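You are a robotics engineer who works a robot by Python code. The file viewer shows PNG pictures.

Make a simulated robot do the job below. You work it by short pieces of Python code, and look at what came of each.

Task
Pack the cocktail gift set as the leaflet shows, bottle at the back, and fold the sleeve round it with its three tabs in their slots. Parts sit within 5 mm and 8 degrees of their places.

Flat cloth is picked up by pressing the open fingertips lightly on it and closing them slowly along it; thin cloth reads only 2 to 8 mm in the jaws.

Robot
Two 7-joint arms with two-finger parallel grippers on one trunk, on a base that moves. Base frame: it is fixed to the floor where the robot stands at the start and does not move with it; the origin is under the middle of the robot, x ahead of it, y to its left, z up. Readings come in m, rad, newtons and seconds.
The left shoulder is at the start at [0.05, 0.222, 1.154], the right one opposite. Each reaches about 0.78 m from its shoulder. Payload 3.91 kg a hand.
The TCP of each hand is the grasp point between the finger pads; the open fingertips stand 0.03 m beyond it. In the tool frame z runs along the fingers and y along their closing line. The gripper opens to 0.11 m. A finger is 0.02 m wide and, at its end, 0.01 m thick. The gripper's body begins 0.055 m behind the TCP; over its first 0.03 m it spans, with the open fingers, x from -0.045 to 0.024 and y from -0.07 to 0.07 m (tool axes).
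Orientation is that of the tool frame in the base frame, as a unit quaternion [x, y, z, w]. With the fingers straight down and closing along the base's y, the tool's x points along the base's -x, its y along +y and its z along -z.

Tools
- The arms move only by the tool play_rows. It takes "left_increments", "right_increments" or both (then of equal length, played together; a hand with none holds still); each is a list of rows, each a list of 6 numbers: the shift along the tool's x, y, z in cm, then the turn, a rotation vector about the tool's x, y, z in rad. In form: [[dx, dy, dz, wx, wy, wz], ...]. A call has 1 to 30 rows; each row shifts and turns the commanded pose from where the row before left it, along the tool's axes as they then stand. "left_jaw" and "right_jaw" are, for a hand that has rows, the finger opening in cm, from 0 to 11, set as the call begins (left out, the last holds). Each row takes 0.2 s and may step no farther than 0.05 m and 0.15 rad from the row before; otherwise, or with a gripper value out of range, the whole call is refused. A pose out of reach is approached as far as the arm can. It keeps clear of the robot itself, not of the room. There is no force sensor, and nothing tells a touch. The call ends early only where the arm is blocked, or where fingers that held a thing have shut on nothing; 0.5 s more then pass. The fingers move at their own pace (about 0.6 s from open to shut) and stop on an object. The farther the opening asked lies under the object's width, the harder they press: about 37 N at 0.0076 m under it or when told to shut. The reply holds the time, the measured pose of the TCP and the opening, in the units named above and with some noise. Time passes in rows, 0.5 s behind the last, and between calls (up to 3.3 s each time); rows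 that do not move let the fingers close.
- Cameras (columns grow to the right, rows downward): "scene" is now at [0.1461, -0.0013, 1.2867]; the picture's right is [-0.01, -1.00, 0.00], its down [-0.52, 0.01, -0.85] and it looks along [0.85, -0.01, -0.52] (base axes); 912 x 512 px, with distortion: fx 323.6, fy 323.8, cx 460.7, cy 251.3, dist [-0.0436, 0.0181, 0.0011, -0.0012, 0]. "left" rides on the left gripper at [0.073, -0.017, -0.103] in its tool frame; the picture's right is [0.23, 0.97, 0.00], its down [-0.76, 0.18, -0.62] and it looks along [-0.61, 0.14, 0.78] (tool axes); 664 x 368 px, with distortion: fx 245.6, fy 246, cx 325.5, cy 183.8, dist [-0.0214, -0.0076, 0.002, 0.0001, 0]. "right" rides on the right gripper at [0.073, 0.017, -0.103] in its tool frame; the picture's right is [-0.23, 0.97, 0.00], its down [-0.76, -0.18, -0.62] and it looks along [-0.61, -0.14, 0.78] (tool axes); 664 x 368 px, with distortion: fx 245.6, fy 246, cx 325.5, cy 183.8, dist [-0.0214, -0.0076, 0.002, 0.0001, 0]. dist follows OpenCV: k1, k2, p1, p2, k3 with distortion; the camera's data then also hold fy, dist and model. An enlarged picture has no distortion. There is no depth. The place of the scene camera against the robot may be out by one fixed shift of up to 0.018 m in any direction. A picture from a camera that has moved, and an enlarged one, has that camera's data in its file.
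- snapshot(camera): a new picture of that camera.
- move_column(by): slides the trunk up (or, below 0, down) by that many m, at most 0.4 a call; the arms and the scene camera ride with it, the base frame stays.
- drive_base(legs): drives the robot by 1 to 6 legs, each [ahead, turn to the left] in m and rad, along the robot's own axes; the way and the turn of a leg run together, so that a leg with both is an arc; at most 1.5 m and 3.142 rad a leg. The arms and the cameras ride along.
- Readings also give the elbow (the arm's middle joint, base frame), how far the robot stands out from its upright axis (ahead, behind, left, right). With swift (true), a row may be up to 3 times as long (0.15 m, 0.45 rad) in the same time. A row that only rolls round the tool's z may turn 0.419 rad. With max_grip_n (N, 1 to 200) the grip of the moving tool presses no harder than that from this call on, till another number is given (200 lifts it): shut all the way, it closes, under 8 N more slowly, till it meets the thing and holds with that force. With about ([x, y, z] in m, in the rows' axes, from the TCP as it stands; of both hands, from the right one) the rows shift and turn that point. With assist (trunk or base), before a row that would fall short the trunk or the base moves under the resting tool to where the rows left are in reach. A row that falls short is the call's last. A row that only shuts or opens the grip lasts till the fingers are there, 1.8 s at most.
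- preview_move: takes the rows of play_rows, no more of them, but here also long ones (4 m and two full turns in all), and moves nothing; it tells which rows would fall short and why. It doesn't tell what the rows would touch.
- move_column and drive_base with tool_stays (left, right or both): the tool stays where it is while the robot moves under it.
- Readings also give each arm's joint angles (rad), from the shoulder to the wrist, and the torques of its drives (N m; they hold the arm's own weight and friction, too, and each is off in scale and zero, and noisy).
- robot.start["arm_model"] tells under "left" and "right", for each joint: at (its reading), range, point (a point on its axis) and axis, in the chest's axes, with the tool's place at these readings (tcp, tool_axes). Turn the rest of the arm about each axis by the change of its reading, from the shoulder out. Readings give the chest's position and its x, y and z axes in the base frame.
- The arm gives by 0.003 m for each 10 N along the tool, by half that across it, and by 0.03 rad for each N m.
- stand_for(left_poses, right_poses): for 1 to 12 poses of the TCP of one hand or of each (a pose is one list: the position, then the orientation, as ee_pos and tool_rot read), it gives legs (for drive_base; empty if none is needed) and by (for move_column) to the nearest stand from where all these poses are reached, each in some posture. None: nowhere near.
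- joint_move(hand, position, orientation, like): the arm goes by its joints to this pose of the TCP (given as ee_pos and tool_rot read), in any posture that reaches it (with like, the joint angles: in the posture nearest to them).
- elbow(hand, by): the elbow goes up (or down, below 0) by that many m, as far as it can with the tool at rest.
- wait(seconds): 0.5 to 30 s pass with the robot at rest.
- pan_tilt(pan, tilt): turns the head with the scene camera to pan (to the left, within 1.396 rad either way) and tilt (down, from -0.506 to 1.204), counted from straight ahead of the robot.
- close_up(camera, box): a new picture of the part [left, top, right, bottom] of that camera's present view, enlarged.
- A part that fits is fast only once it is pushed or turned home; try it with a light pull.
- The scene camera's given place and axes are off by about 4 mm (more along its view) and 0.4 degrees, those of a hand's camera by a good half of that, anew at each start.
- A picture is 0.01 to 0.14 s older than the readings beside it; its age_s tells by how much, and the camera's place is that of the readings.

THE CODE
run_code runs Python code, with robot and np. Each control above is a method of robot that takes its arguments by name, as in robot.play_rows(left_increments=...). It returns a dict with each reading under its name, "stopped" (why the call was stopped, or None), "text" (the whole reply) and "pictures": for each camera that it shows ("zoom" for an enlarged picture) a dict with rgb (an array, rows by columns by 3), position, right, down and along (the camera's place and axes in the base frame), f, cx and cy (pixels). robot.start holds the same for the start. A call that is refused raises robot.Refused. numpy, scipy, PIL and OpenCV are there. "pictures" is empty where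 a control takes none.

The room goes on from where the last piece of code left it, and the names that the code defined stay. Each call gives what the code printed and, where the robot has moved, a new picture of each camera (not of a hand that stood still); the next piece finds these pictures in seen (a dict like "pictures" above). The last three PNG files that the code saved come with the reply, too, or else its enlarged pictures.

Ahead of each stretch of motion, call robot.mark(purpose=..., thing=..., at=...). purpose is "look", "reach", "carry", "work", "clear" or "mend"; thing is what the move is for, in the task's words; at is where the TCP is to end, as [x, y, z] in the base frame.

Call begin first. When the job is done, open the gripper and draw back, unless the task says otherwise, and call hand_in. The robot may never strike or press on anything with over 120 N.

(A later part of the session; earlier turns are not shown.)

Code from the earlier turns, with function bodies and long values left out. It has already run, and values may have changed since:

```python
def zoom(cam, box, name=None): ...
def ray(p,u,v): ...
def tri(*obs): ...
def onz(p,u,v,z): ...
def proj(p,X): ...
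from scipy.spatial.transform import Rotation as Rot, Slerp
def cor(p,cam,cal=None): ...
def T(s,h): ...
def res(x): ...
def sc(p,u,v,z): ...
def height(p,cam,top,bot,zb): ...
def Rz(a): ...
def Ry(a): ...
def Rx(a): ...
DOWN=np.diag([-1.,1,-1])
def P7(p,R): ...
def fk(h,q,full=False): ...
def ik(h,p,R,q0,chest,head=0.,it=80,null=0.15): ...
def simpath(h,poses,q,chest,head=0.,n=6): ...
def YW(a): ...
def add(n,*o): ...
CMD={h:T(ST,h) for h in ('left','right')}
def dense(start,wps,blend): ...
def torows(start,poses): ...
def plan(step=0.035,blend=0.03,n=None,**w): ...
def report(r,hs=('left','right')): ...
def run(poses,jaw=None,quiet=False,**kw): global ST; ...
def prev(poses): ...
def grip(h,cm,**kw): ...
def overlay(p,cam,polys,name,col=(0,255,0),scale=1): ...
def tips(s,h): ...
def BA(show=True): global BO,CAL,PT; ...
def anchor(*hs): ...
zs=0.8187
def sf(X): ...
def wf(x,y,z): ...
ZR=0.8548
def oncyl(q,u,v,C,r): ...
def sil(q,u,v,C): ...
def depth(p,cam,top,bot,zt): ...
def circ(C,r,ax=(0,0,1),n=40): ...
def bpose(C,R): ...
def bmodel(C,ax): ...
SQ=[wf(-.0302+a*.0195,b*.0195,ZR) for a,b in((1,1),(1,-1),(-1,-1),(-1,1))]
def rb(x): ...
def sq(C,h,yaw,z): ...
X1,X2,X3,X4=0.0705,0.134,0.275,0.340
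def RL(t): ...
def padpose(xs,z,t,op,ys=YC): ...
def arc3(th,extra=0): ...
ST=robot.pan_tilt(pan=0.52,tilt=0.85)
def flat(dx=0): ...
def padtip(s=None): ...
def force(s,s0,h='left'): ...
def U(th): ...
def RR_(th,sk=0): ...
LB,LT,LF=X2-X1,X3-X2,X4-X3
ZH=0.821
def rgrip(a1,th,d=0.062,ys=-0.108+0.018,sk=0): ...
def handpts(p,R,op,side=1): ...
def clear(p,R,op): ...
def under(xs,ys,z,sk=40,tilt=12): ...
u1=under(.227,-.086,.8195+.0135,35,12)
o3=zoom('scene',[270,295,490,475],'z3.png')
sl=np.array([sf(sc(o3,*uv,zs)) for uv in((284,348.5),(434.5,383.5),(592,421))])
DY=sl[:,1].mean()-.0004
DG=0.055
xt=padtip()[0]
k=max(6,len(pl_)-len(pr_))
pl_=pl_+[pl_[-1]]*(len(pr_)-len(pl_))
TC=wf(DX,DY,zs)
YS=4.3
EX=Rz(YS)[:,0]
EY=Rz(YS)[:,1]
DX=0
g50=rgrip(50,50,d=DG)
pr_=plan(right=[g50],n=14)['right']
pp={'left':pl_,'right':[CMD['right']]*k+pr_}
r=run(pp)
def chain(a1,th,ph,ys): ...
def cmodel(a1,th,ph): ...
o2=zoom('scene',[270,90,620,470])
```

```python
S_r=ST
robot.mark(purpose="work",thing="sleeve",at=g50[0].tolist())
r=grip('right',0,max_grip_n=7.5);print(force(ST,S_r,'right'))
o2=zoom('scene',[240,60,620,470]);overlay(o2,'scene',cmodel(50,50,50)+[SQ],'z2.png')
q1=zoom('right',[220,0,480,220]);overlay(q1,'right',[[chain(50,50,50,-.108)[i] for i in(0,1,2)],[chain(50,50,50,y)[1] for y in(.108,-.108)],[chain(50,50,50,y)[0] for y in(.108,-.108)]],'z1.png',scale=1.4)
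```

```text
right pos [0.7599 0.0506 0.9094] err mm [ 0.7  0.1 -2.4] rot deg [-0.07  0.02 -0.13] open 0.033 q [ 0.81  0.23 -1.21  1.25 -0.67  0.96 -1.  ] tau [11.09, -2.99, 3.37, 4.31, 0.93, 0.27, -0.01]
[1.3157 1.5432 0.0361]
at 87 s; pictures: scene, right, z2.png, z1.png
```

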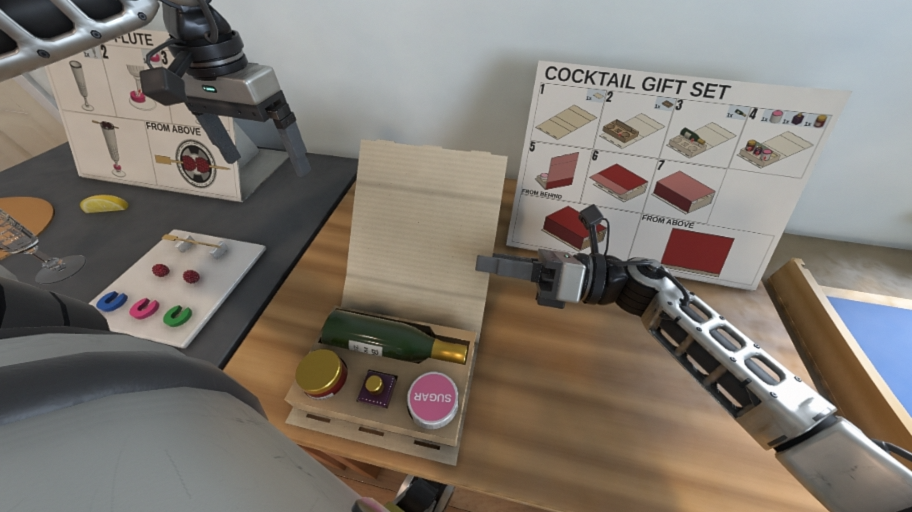

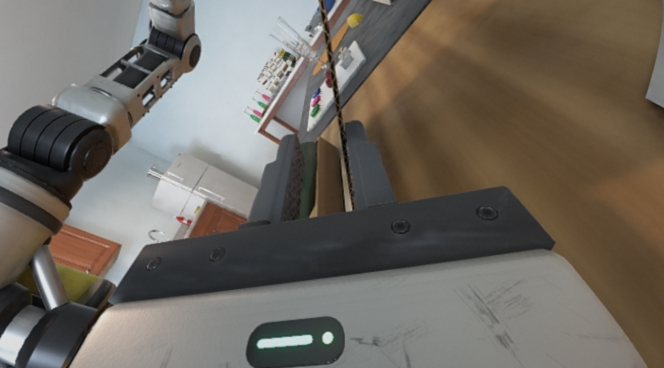

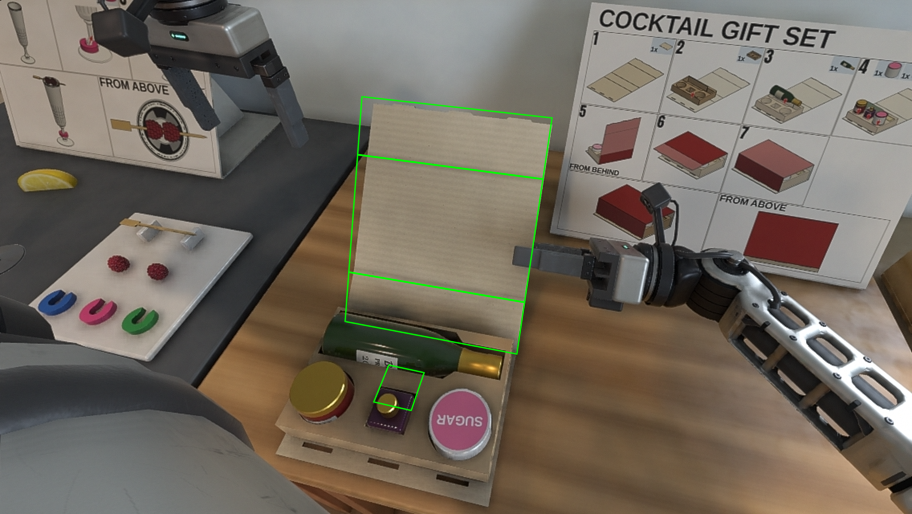

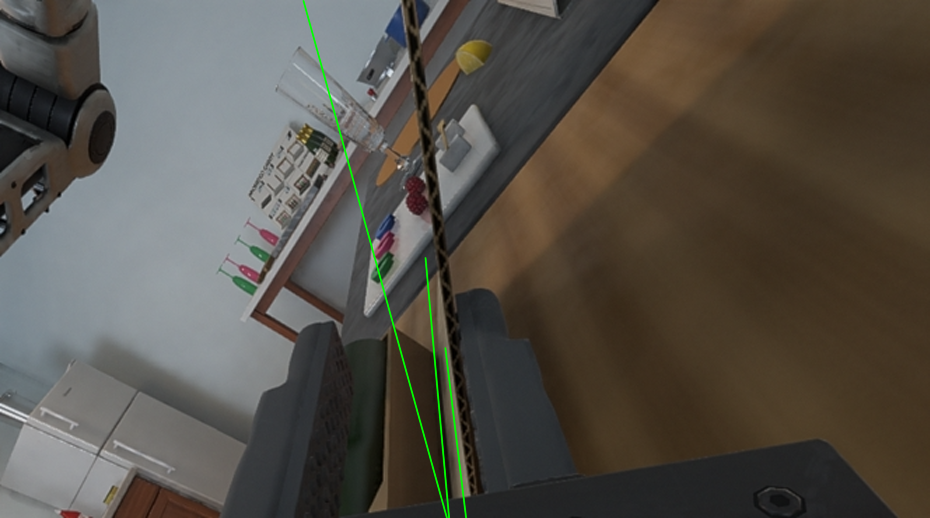

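```python
r=grip('right',0,max_grip_n=14);print(force(ST,S_r,'right'))
SQ=[wf(-.0302+a*.0195,b*.0195,ZR) for a,b in((1,1),(1,-1),(-1,-1),(-1,1))]
def slots(): return [[wf(-.0705+a*.0022,y+b*.016,zs) for a,b in((1,1),(1,-1),(-1,-1),(-1,1))] for y in(.07,0,-.07)]
o2=zoom('scene',[240,60,620,470]);overlay(o2,'scene',cmodel(50,50,50)+[SQ],'z2.png')
o3=zoom('scene',[270,295,490,475]);overlay(o3,'scene',slots()+[SQ],'z3.png')
```

```text
right pos [0.76   0.0505 0.9097] err mm [ 0.8 -0.  -2.1] rot deg [-0.13 -0.34 -0.34] open 0.0014 q [ 0.81  0.23 -1.21  1.26 -0.67  0.96 -1.  ] tau [10.48, -2.81, 3.1, 4.73, 0.9, 0.58, 0.02]
[-0.6146  0.5156  0.0412]
at 89 s; pictures: scene, right, z2.png, z3.png
```

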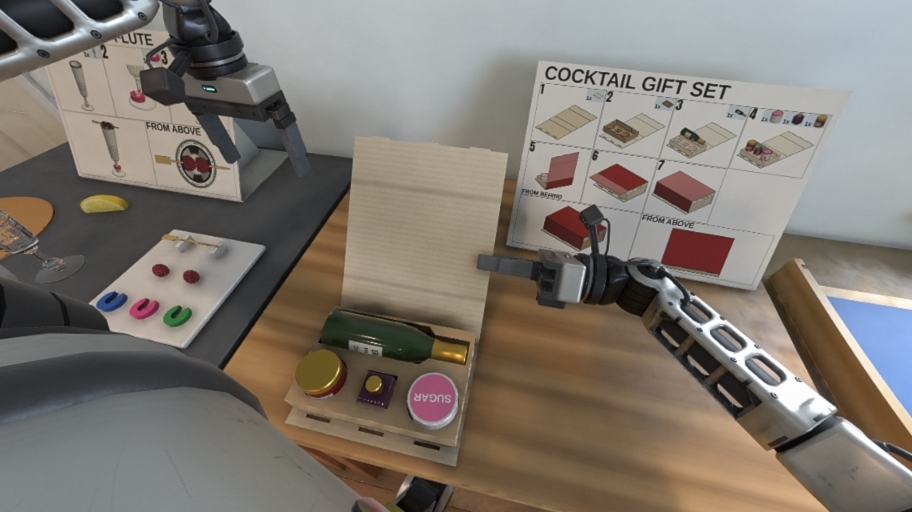

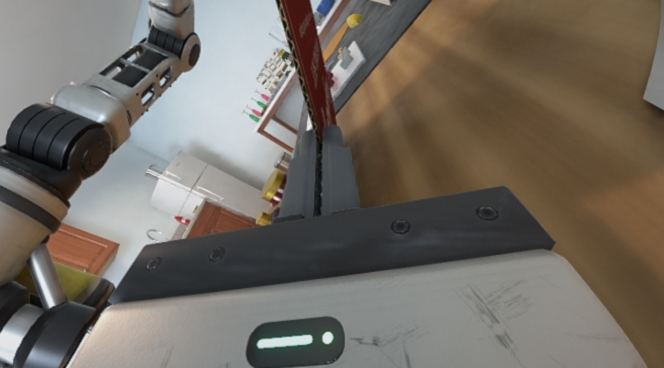

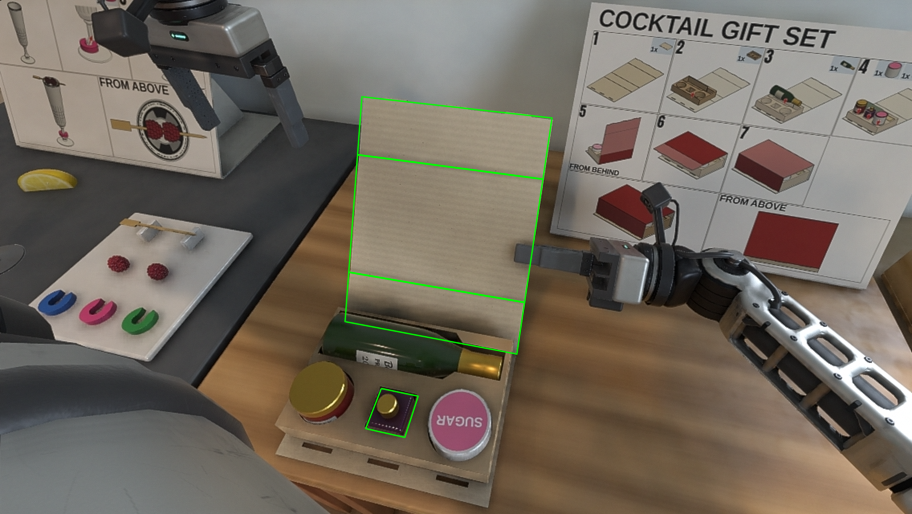

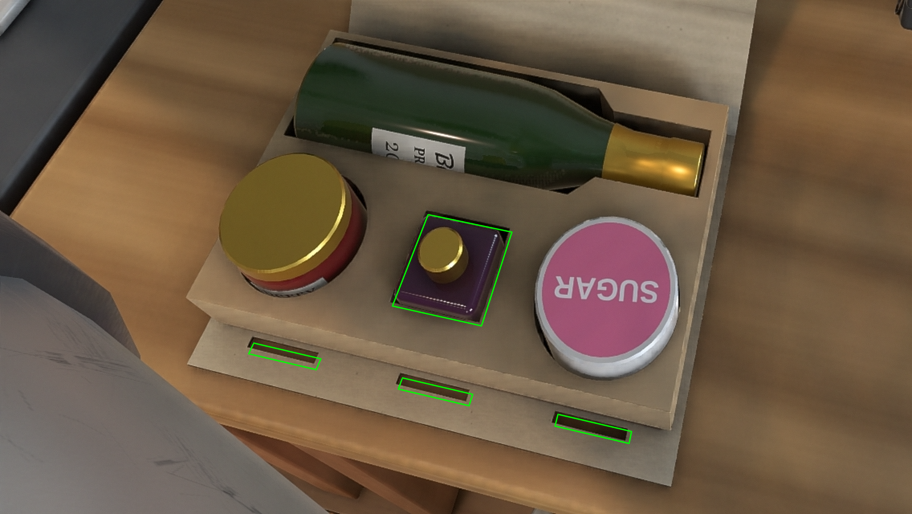

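```python
def reframe(dx,dy,yaw):
    global TC,YS,EX,EY,SQ
    TC=wf(dx,dy,zs);YS=yaw;EX=Rz(YS)[:,0];EY=Rz(YS)[:,1]
    SQ=[wf(-.0302+a*.0195,b*.0195,ZR) for a,b in((1,1),(1,-1),(-1,-1),(-1,1))]
reframe(-.0008,0,4.1)
def ease(n):
    v=np.minimum(1,np.minimum(np.arange(n)+.8,n-np.arange(n)-.2)/2.2);return np.cumsum(v)/v.sum()
pp={'right':[rgrip(50+40*s,50+40*s,d=DG) for s in ease(8)]}
r=prev(pp)
robot.mark(purpose="work",thing="sleeve",at=pp['right'][-1][0].tolist())
r=run(pp);print(r['right_elbow'])
o2=zoom('scene',[170,20,650,480]);overlay(o2,'scene',cmodel(90,90,90)+[SQ],'z2.png')
o3=zoom('scene',[270,295,490,475]);overlay(o3,'scene',slots()+[SQ],'z3.png')
for bx in (0.14,0.18):
    chb=np.array([bx,.03,1.153])
    simpath('right',[rgrip(90,90,d=DG),rgrip(90,91,d=DG),rgrip(90,135,d=DG),rgrip(90,180,d=DG)],ST['right_joint angles'],chb,0)
```

```text
every row is in reach
right pos [0.6826 0.0443 0.9405] err mm [ 0.5 -0.2  1. ] rot deg [ 0.01 -0.34 -0.2 ] open 0.0014 q [ 0.65  0.4  -1.12  1.7  -0.89  0.82 -1.47] tau [7.38, -0.29, 1.67, 3.18, 0.3, 0.52, -0.01]
[0.4892, -0.3463, 0.9341]
[0.681 0.044 0.939] err 0.0000 minm 0.65 m 0.66 j1 [ 0.93  0.25 -0.93  0.85 -0.7   1.21 -1.71] elb [ 0.43 -0.25  0.99] wr [ 0.69 -0.15  0.94]
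[0.643 0.042 0.923] err 0.0000 minm 0.63 m 0.63 j6 [ 0.72  0.27 -0.71  1.09 -0.94  1.2  -2.37] elb [ 0.39 -0.26  0.94] wr [ 0.66 -0.15  0.92]
[0.627 0.041 0.884] err 0.0402 minm 0.02 m 0.02 j6 [ 0.52 -0.   -0.16  1.05 -1.49  1.5  -2.98] elb [ 0.36 -0.19  0.9 ] wr [ 0.64 -0.15  0.88]
[0.681 0.044 0.939] err 0.0000 minm 0.77 m 0.77 j1 [ 0.81  0.37 -0.91  1.15 -0.74  1.09 -1.64] elb [ 0.44 -0.28  0.97] wr [ 0.69 -0.15  0.94]
[0.643 0.042 0.923] err 0.0000 minm 0.70 m 0.70 j6 [ 0.59  0.34 -0.68  1.32 -0.99  1.13 -2.3 ] elb [ 0.4  -0.28  0.92] wr [ 0.66 -0.15  0.92]
[0.627 0.041 0.884] err 0.0213 minm 0.02 m 0.02 j6 [ 0.37  0.04 -0.21  1.29 -1.47  1.45 -2.98] elb [ 0.36 -0.2   0.88] wr [ 0.64 -0.15  0.88]
at 91 s; pictures: scene, right, z2.png, z3.png
```

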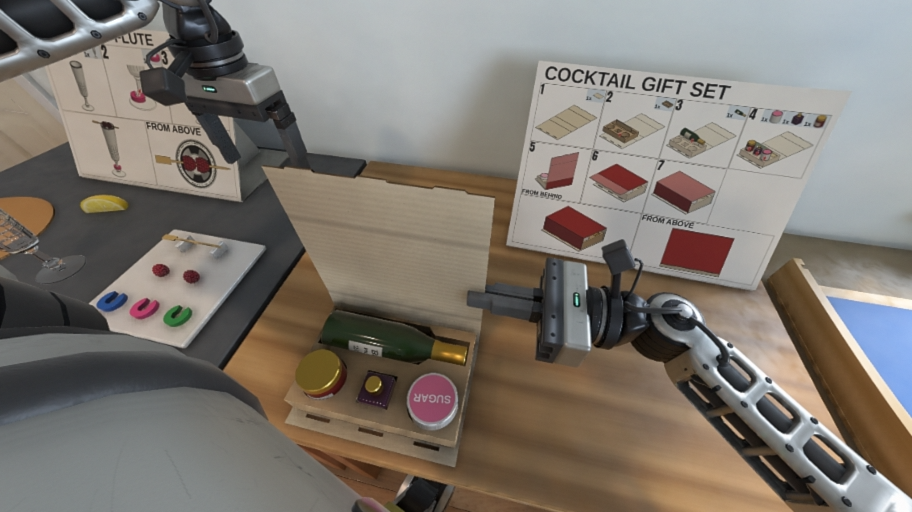

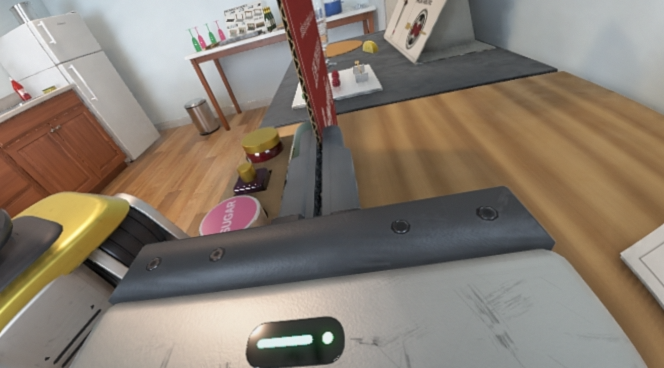

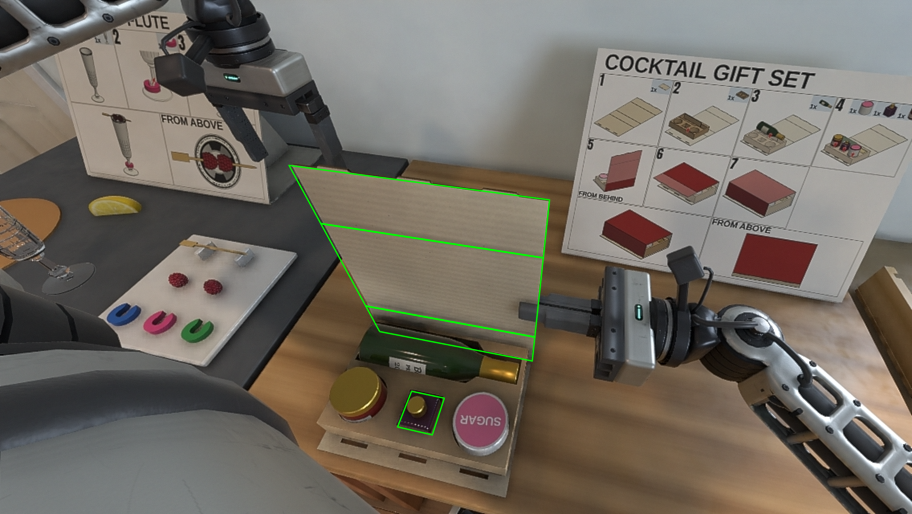

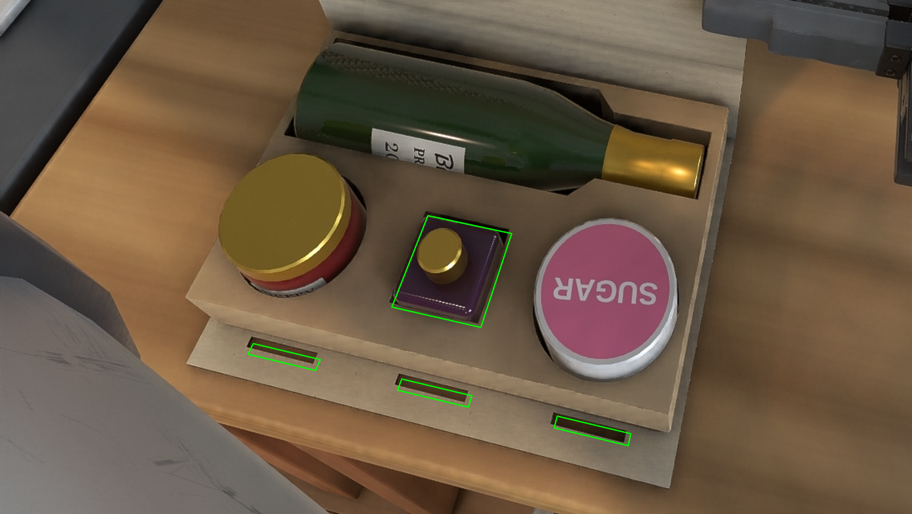

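```python
r=grip('right',7.0)
o2=zoom('scene',[170,20,650,480]);overlay(o2,'scene',cmodel(90,90,90)[:1]+cmodel(80,80,80)[:1]+cmodel(73,73,73)[:1],'z2.png')
```

```text
right pos [0.6829 0.0438 0.9391] err mm [ 0.8 -0.7 -0.4] rot deg [-0.28 -0.07  0.2 ] open 0.0701 q [ 0.65  0.4  -1.12  1.7  -0.89  0.83 -1.47] tau [9.72, -2.64, 3.12, 4.22, 0.87, 0.02, 0.0]
at 92 s; pictures: scene, right, z2.png
```

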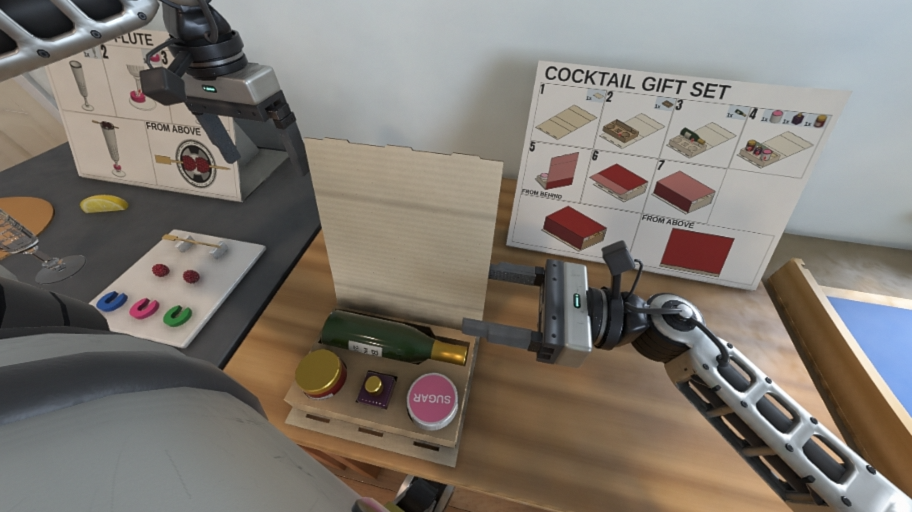

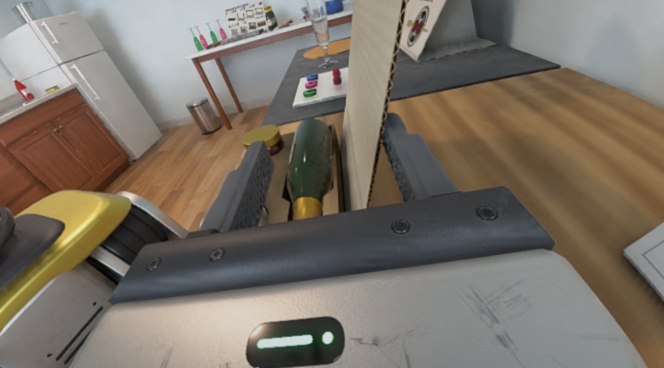

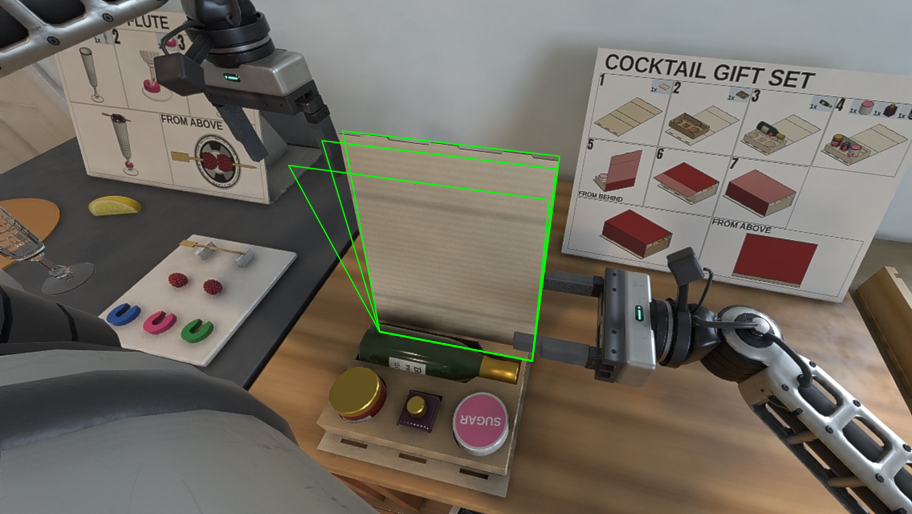

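```python
robot.mark(purpose="work",thing="sleeve",at=CMD['right'][0].tolist())
r=robot.drive_base(legs=[[-0.18,0.246]],tool_stays='right');print(r['stopped'])
ST=robot.pan_tilt(pan=0.15,tilt=0.80);print(ST['text']);report(ST,['right']);anchor('left')
o3=zoom('scene',[290,180,560,380]);overlay(o3,'scene',slots()+[SQ]+tips(ST,'right'),'z3.png')
```

```text
None
t: 97.7
left_ee_pos: [0.4961, 0.517, 1.0216]
left_tool_rot: [-0.121, 0.993, 0.0, -0.001]
left_opening: 0.11
left_joint angles: [1.765, 1.646, -1.557, 1.881, -1.518, 1.775, -2.656]
left_joint torques: [4.21, -3.11, 5.13, -0.03, 0.15, 0.01, -0.07]
left_elbow: [0.2187, 0.5615, 1.1526]
right_ee_pos: [0.6832, 0.0437, 0.9375]
right_tool_rot: [-0.481, -0.516, -0.482, 0.519]
right_opening: 0.0701
right_joint angles: [0.82, 0.361, -0.888, 1.084, -0.738, 1.147, -1.632]
right_joint torques: [12.6, -0.17, 2.99, 4.12, 1.01, 0.17, -0.02]
right_elbow: [0.4381, -0.2718, 0.9689]
trunk travel left (down, up): [-0.395, 0.088]
robot x, y, heading: [0.1694, 0.0421, 0.003]
stands out: [0.575, 0.293, 0.574, 0.387]
chest position: [0.1722, 0.0431, 1.1529]
chest axes: [[1.0, 0.0001, -0.0001], [-0.0001, 1.0, 0.0], [0.0001, 0.0, 1.0]]
head pan, tilt: [0.15, 0.798]
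right pos [0.6832 0.0437 0.9375] err mm [ 1.1 -0.8 -2. ] rot deg [0.23 0.12 0.03] open 0.0701 q [ 0.82  0.36 -0.89  1.08 -0.74  1.15 -1.63] tau [12.6, -0.17, 2.99, 4.12, 1.01, 0.17, -0.02]
at 98 s; pictures: scene, right, left, z3.png
```

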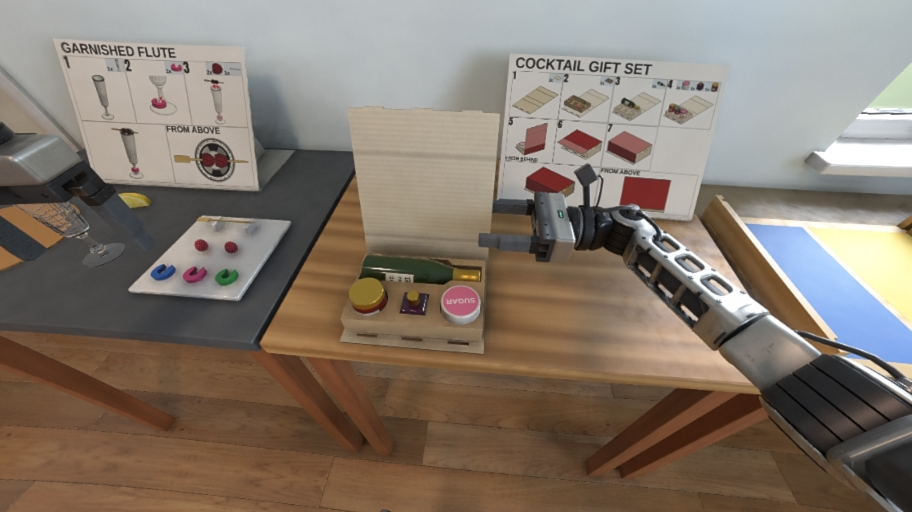

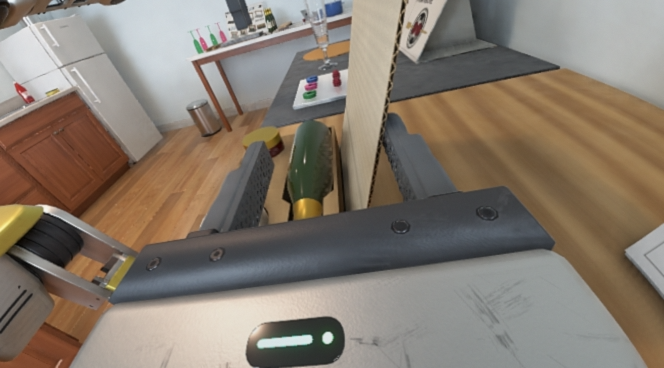

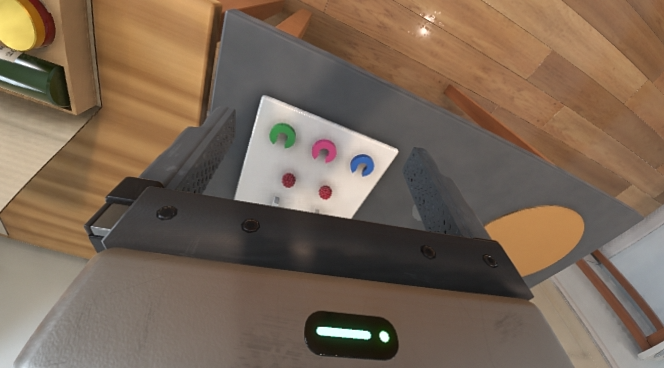

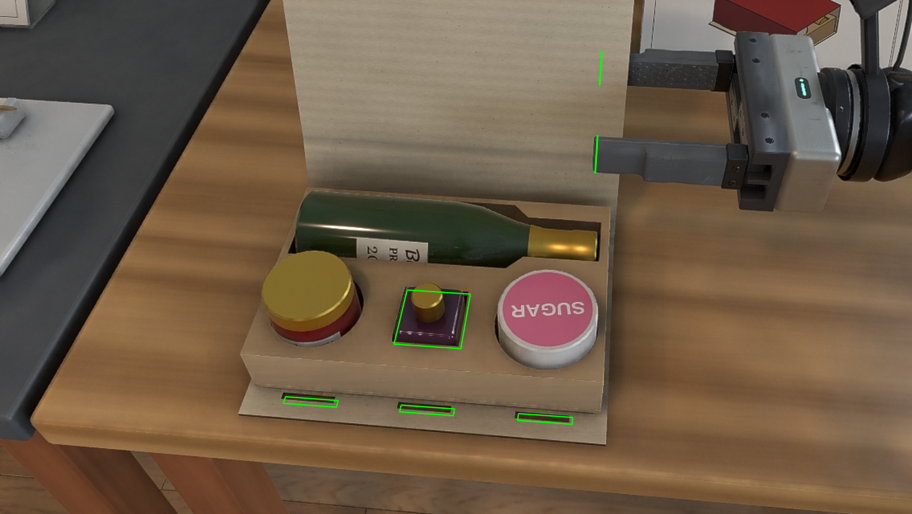

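```python
o3=zoom('scene',[330,250,500,360],'z3.png')
anchor('right')
for te in (140,150,160):
    pp={'right':[rgrip(90,90+(te-90)*s,d=DG) for s in ease(12)]};r=prev(pp)
print(r.keys())
```

```text
every row is in reach
every row is in reach
every row is in reach
dict_keys(['stopped', 'text', 'every row is in reach', 'pictures'])
at 98 s; pictures: scene, z3.png
```

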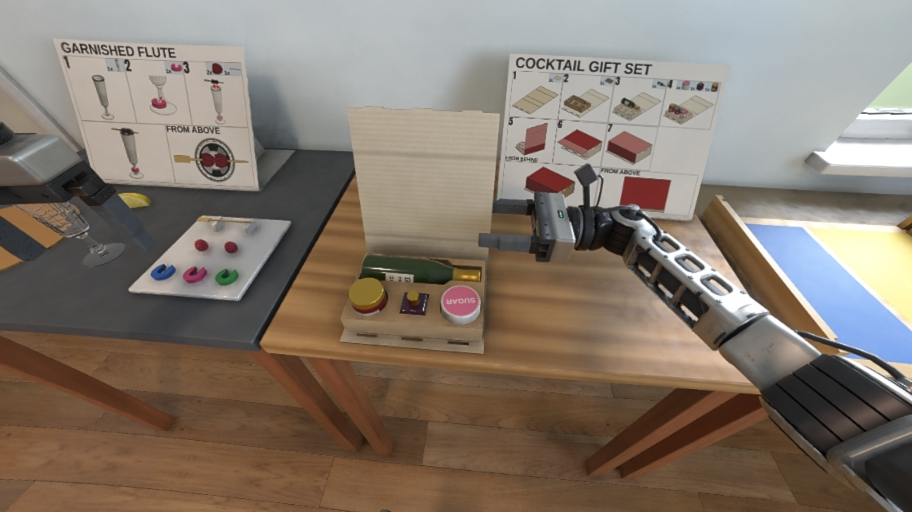

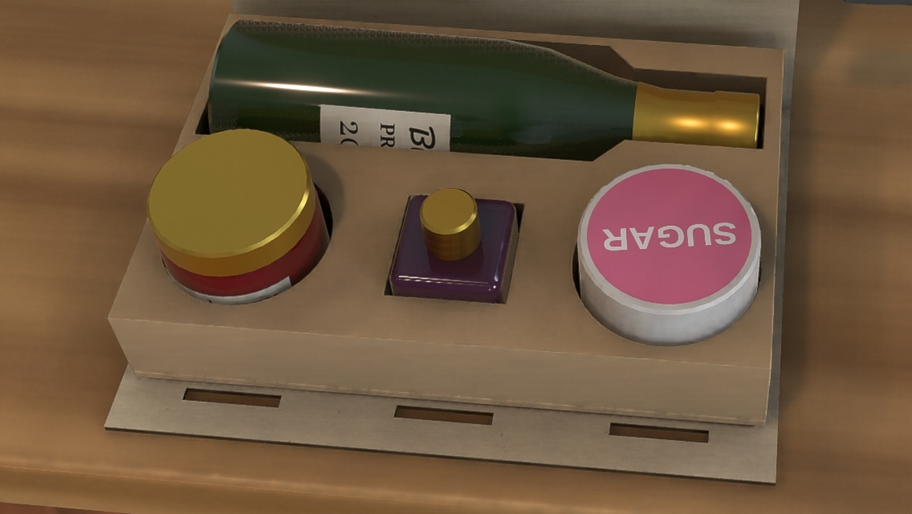

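```python
sl=np.array([sf(sc(o3,*uv,zs)) for uv in((232,397.5),(444.5,415),(659.5,433))]);print(sl)
print('tray',[sf(sc(o3,*uv,zs)) for uv in((135,376),(764,426))],'lip',[sf(sc(o3,*uv,zs)) for uv in((104,427),(776,482))])
dyaw=-np.degrees((sl[0,0]-sl[2,0])/.14);print(dyaw)
reframe(0,0,YS+dyaw*.7)
robot.mark(purpose="work",thing="sleeve",at=rgrip(90,145,d=DG)[0].tolist())
run({'right':[rgrip(90,90,d=DG)]},jaw={'right':0},max_grip_n=14)
if ST['right_opening']>0.004: grip('right',0)
RF=Rz(YS)@Ry(-20)@DOWN
def lpush(xs,h,ys=0): return (wf(xs,ys,ZH+h)+0.0093*RF[:,0]-.03*RF[:,2],RF)
pp=plan(left=[lpush(-.115,.125,.205)],n=11);pp['right']=[rgrip(90,90+55*s,d=DG) for s in ease(11)]
r=prev(pp)
if 'every row is' in r['text'] and ST['right_opening']<.004:
    r=run(pp,jaw={'left':6});print(r['right_elbow'],r['left_elbow'],clear(*T(ST,'right'),.002))
o2=zoom('scene',[250,170,620,430]);overlay(o2,'scene',cmodel(90,145,145)+slots(),'z2.png')
```

```text
[[-0.0681  0.072   0.    ]
 [-0.0688  0.0015  0.    ]
 [-0.0697 -0.0686  0.    ]]
tray [array([-0.0628,  0.1061,  0.    ]), array([-0.0646, -0.1021,  0.    ])] lip [array([-0.0817,  0.1101,  0.    ]), array([-0.0836, -0.1064,  0.    ])]
-0.6699808784687031
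right pos [0.6804 0.0433 0.9397] err mm [-0.7 -0.5  0.2] rot deg [ 0.11  0.23 -0.19] open 0.0551 q [ 0.81  0.38 -0.89  1.12 -0.74  1.12 -1.62] tau [12.98, -1.03, 2.89, 3.62, 0.92, 0.24, -0.06]
right pos [0.6807 0.0432 0.9397] err mm [-0.4 -0.6  0.2] rot deg [ 0.05  0.17 -0.36] open 0.0436 q [ 0.81  0.37 -0.89  1.12 -0.74  1.12 -1.62] tau [12.8, -0.98, 2.88, 3.44, 0.92, 0.24, -0.02]
left hand would fall short: row 9, 10, 11 (row 9: joint 4 at its end (1 is at the shoulder); short by 0.007 m and 0.017 rad; the last pose is in reach with the trunk moved by -0.15 m; with assist the robot looks for a place from which the rows are in reach)
at 100 s; pictures: scene, right, z2.png
```

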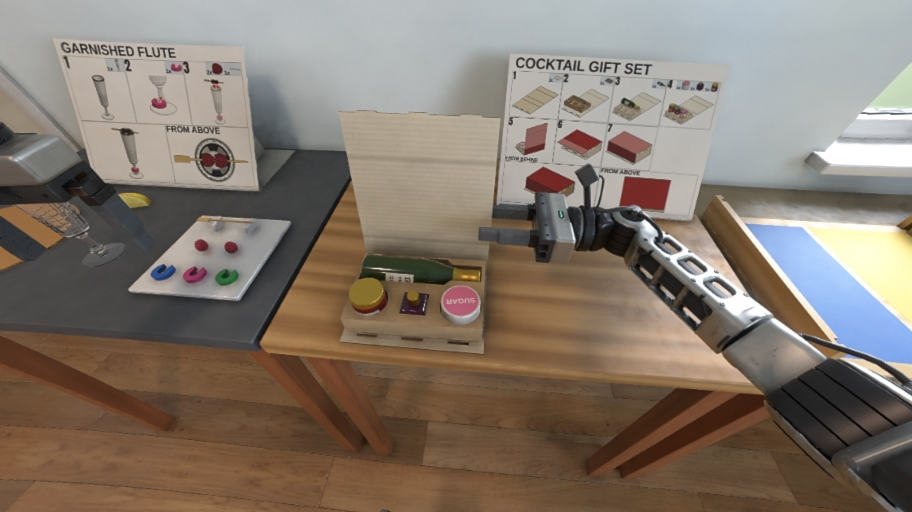

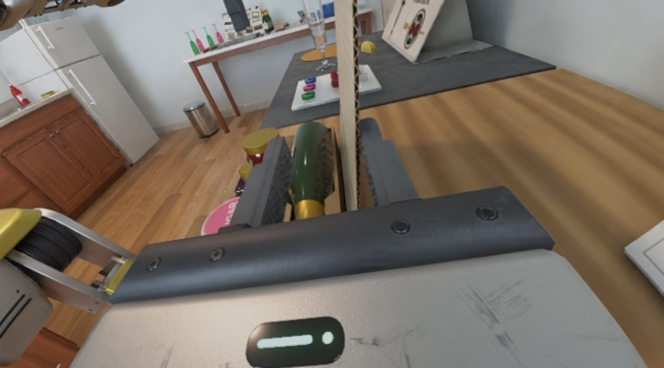

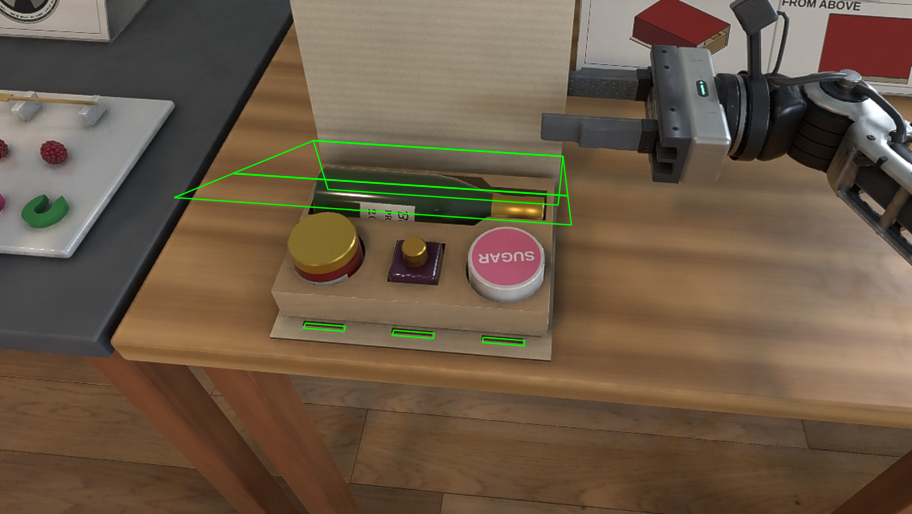

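```python
grip('right',0,max_grip_n=25)
def RF_(t): return Rz(YS)@Ry(-t)@DOWN
def lpush(xs,h,ys=0,t=0):
    R=RF_(t);return (wf(xs,ys,ZH+h)+0.0093*R[:,0]-.03*R[:,2],R)
chb=np.array(ST['chest position'])
simpath('left',[CMD['left'],lpush(-.108,.135,.205),lpush(-.108,.11,0),lpush(-.108,.08,0),lpush(-.10,.045,0,8),lpush(-.073,.02,0,14)],ST['left_joint angles'],chb,0)
pp=plan(left=[lpush(-.108,.135,.205)],n=11);pp['right']=[rgrip(90,90+55*s,d=DG) for s in ease(11)]
r=prev(pp)
if 'every row is' in r['text'] and ST['right_opening']<.004:
    r=run(pp,jaw={'left':6});print(r['right_elbow'],r['left_elbow'],clear(*T(ST,'right'),.002))
o2=zoom('scene',[250,170,620,430]);overlay(o2,'scene',cmodel(90,145,145)+slots(),'z2.png')
```

```text
right pos [0.6803 0.043  0.9399] err mm [-0.8 -0.8  0.4] rot deg [ 0.18 -0.17 -0.14] open 0.0018 q [ 0.81  0.38 -0.88  1.12 -0.74  1.12 -1.62] tau [11.9, -0.2, 3.02, 4.17, 0.9, 0.29, -0.01]
[0.473 0.356 0.986] err 0.0000 minm 0.18 m 0.18 j3 [ 1.53  1.48 -1.43  2.33 -1.51  1.64 -2.22] elb [0.27 0.56 1.15] wr [0.47 0.36 1.18]
[0.486 0.152 0.961] err 0.0000 minm 0.14 m 0.26 j3 [ 1.7   0.68 -1.72  2.26 -1.53  1.46 -1.52] elb [0.46 0.44 1.18] wr [0.49 0.15 1.15]
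[0.486 0.152 0.931] err 0.0000 minm 0.26 m 0.26 j3 [ 1.65  0.67 -1.78  2.25 -1.62  1.41 -1.51] elb [0.47 0.44 1.17] wr [0.49 0.15 1.12]
[0.49  0.152 0.894] err 0.0000 minm 0.22 m 0.22 j3 [ 1.54  0.66 -1.83  2.3  -1.91  1.41 -1.4 ] elb [0.47 0.43 1.14] wr [0.46 0.15 1.08]
[0.514 0.153 0.868] err 0.0000 minm 0.22 m 0.27 j3 [ 1.45  0.66 -1.85  2.25 -2.12  1.4  -1.4 ] elb [0.47 0.43 1.12] wr [0.47 0.15 1.05]
every row is in reach
left pos [0.4748 0.3563 0.9864] err mm [1.7 0.  0.4] rot deg [0.11 0.   0.27] open 0.0601 q [ 1.65  1.47 -1.55  2.32 -1.5   1.64 -2.22] tau [4.78, -1.2, 4.24, -0.47, 0.26, -0.04, -0.12]
right pos [0.636  0.0409 0.9182] err mm [-0.2 -0.1  2.2] rot deg [ 0.1  -0.02 -0.35] open 0.0013 q [ 0.6   0.39 -0.72  1.32 -0.92  1.11 -2.52] tau [10.27, -0.43, 2.23, 4.31, 0.65, -0.18, -0.08]
[0.3914, -0.283, 0.9282] [0.2738, 0.5596, 1.1541] ({'cam': (129, 318), 'body': (37, 218), 'rack': (76, 251), 'tip': (81, 257)}, 'wrist', np.float64(0.098))
at 105 s; pictures: scene, right, left, z2.png
```

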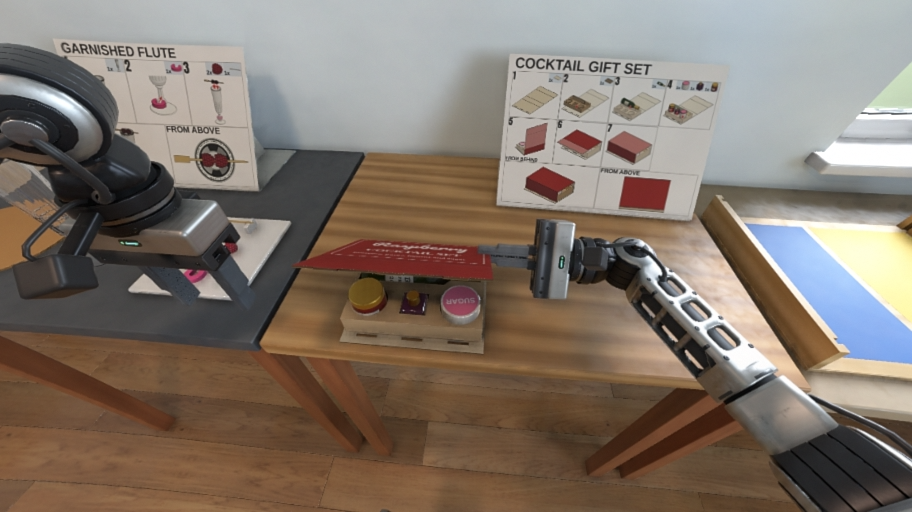

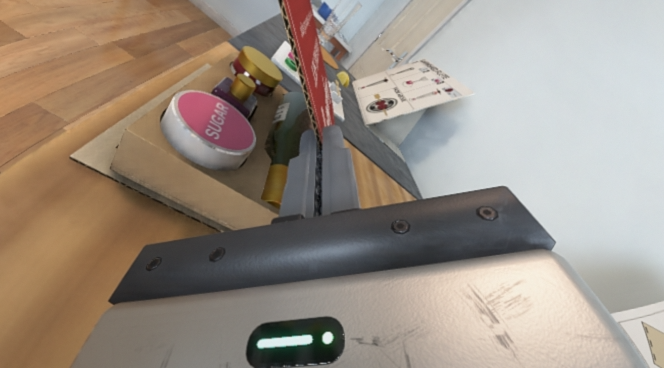

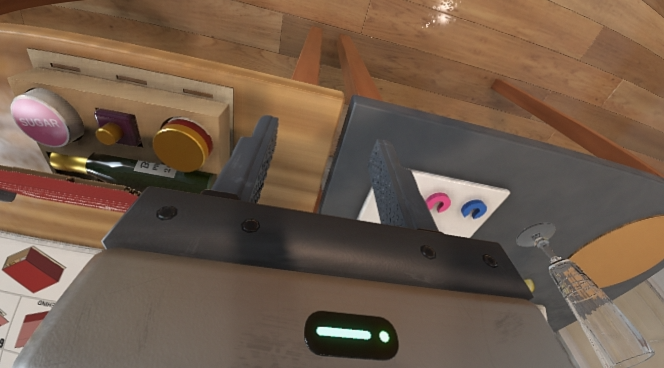

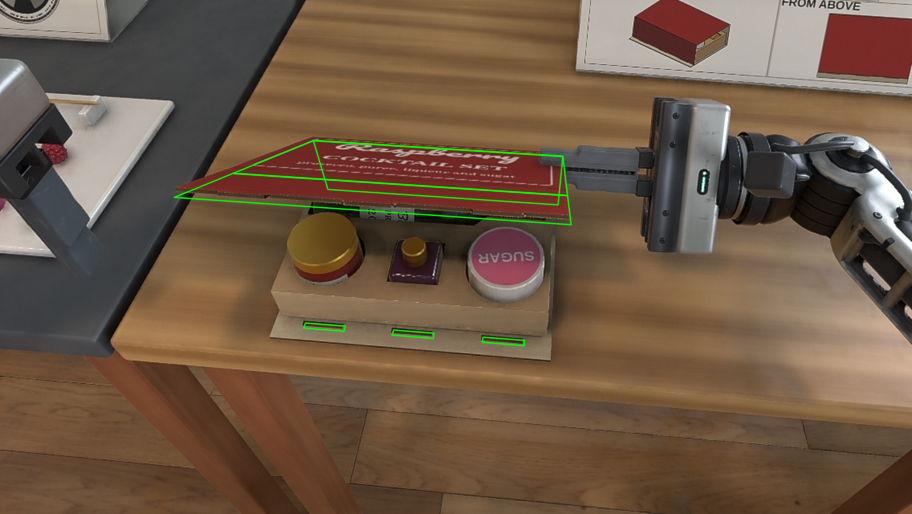

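```python
def fork(th,thh,tilt,a1=90,dc=0.046,dz=0):
    R=RR_(thh);R=Rot.from_rotvec(-np.radians(tilt)*EX).as_matrix()@R
    lag=np.radians(th-thh);op=.002/np.cos(lag)+.0186*np.tan(lag)+.018*np.tan(np.radians(tilt))
    C=wf(X1,-.09,ZH+dz)+LB*U(a1)+dc*U(th)+.001*U(th-90)
    return (C-R@np.array([-.0093,op/2,.03]),R)
for k in(fork(153,153,0),rgrip(90,153,d=DG),fork(175,153,7),fork(180,157,7)):print(k[0],k[1][:,2],clear(*k,.015))
simpath('right',[CMD['right'],fork(153,153,0),fork(175,153,7),fork(180,157,7)],ST['right_joint angles'],chb,0)
p1={'right':[rgrip(90,149,d=DG),rgrip(90,153,d=DG)]}
p2={'right':[fork(153+22*s,153,7*s,dz=-.001*s) for s in ease(5)]}
r=prev({'right':p1['right']+p2['right']+[fork(180,157,7)]})
if 'every row is' in r['text']:
    robot.mark(purpose="work",thing="sleeve",at=p2['right'][-1][0].tolist())
    r=run({'right':p1['right']+p2['right']},jaw={'right':1.4});print(r['right_elbow'],clear(*T(ST,'right'),.015))
o2=zoom('scene',[280,190,620,420]);overlay(o2,'scene',cmodel(90,175,175),'z2.png')
```

```text
[0.632  0.0407 0.9096] [-0.0633  0.998   0.    ] ({'cam': (113, 324), 'body': (28, 220), 'rack': (61, 253), 'tip': (66, 259)}, 'wrist', np.float64(0.09))
[0.6322 0.0407 0.9095] [-0.0633  0.998   0.    ] ({'cam': (113, 323), 'body': (27, 220), 'rack': (61, 253), 'tip': (66, 259)}, 'wrist', np.float64(0.09))
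[0.6245 0.0403 0.8921] [-0.0629  0.9906 -0.1219] ({'cam': (106, 329), 'body': (17, 224), 'rack': (49, 255), 'tip': (48, 257)}, 'wrist', np.float64(0.096))
[0.6243 0.0402 0.8872] [-0.0629  0.9906 -0.1219] ({'cam': (97, 327), 'body': (12, 221), 'rack': (44, 252), 'tip': (44, 254)}, 'wrist', np.float64(0.091))
[0.632 0.041 0.91 ] err 0.0000 minm 0.44 m 0.44 j6 [ 0.46  0.21 -0.4   1.32 -1.24  1.31 -2.56] elb [ 0.37 -0.23  0.9 ] wr [ 0.64 -0.15  0.91]
[0.625 0.04  0.892] err 0.0000 minm 0.45 m 0.50 j6 [ 0.44  0.24 -0.43  1.37 -1.35  1.3  -2.51] elb [ 0.36 -0.24  0.9 ] wr [ 0.64 -0.15  0.92]
[0.624 0.04  0.887] err 0.0000 minm 0.41 m 0.41 j6 [ 0.44  0.23 -0.42  1.36 -1.36  1.31 -2.59] elb [ 0.36 -0.24  0.9 ] wr [ 0.64 -0.15  0.91]
every row is in reach
right pos [0.624  0.0413 0.8941] err mm [-0.5  1.   3. ] rot deg [-0.04 -0.06  0.07] open 0.0137 q [ 0.58  0.43 -0.76  1.37 -1.03  1.08 -2.6 ] tau [10.36, 0.7, 2.1, 3.55, 0.45, -0.14, 0.07]
[0.3845, -0.289, 0.9304] ({'cam': (108, 330), 'body': (19, 225), 'rack': (51, 257), 'tip': (50, 258)}, 'wrist', np.float64(0.098))
at 107 s; pictures: scene, right, z2.png
```

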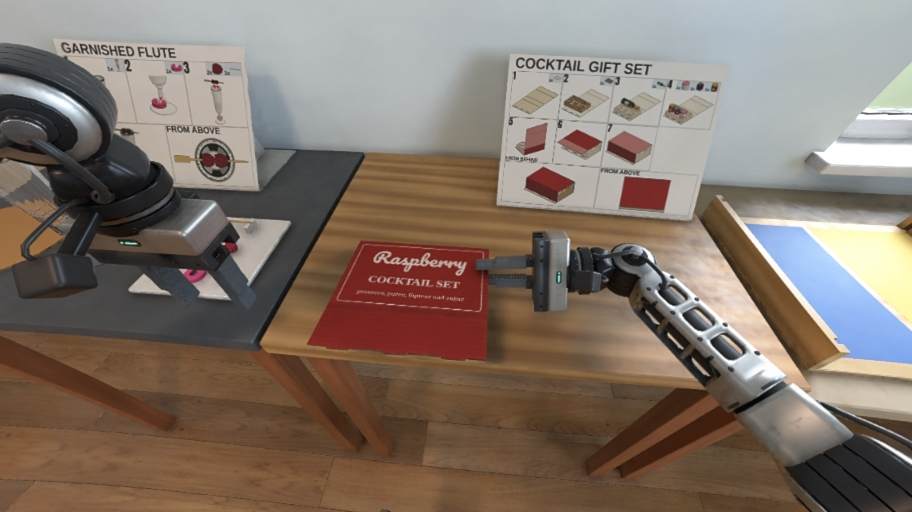

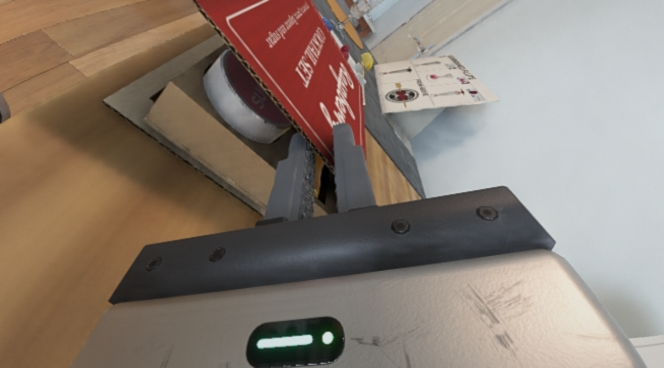

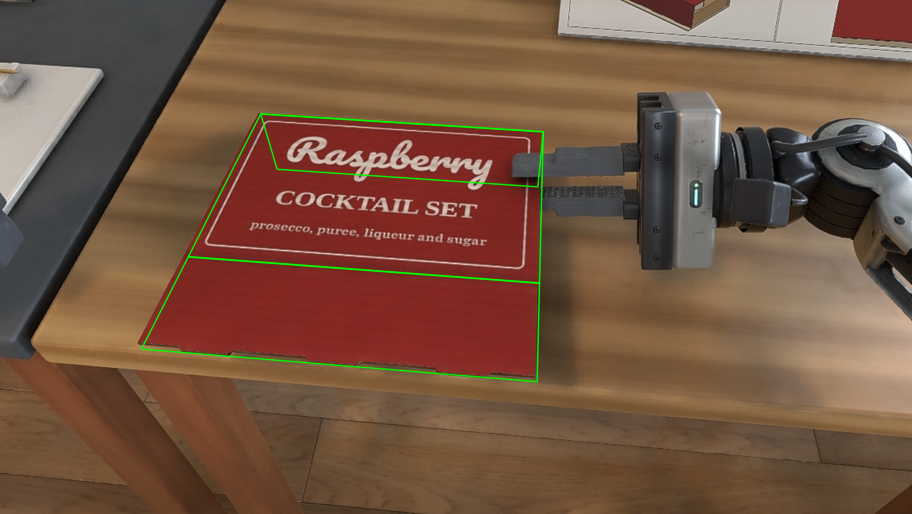

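```python
TRAY=[[wf(-.066,y,zs),wf(-.066,y,ZR),wf(.067,y,ZR),wf(.067,y,zs)] for y in(.104,-.104)]
BASE=[wf(-.0843,.108,zs),wf(-.0843,-.108,zs),wf(X1,-.108,zs),wf(X1,.108,zs)]
q1=zoom('right',[80,0,400,225]);overlay(q1,'right',[chain(90,175,175,-.108)[1:3],[chain(90,175,175,y)[1] for y in(.108,-.108)],TRAY[1],BASE,slots()[2]],'z1.png',scale=1.4)
l1=zoom('left',[0,0,300,230]);overlay(l1,'left',cmodel(90,175,175)+[TRAY[0],BASE],'z2.png',scale=1.4)
o2=zoom('scene',[295,225,505,375],'z3.png')
```

```text
at 107 s; pictures: z1.png, z2.png, z3.png
```

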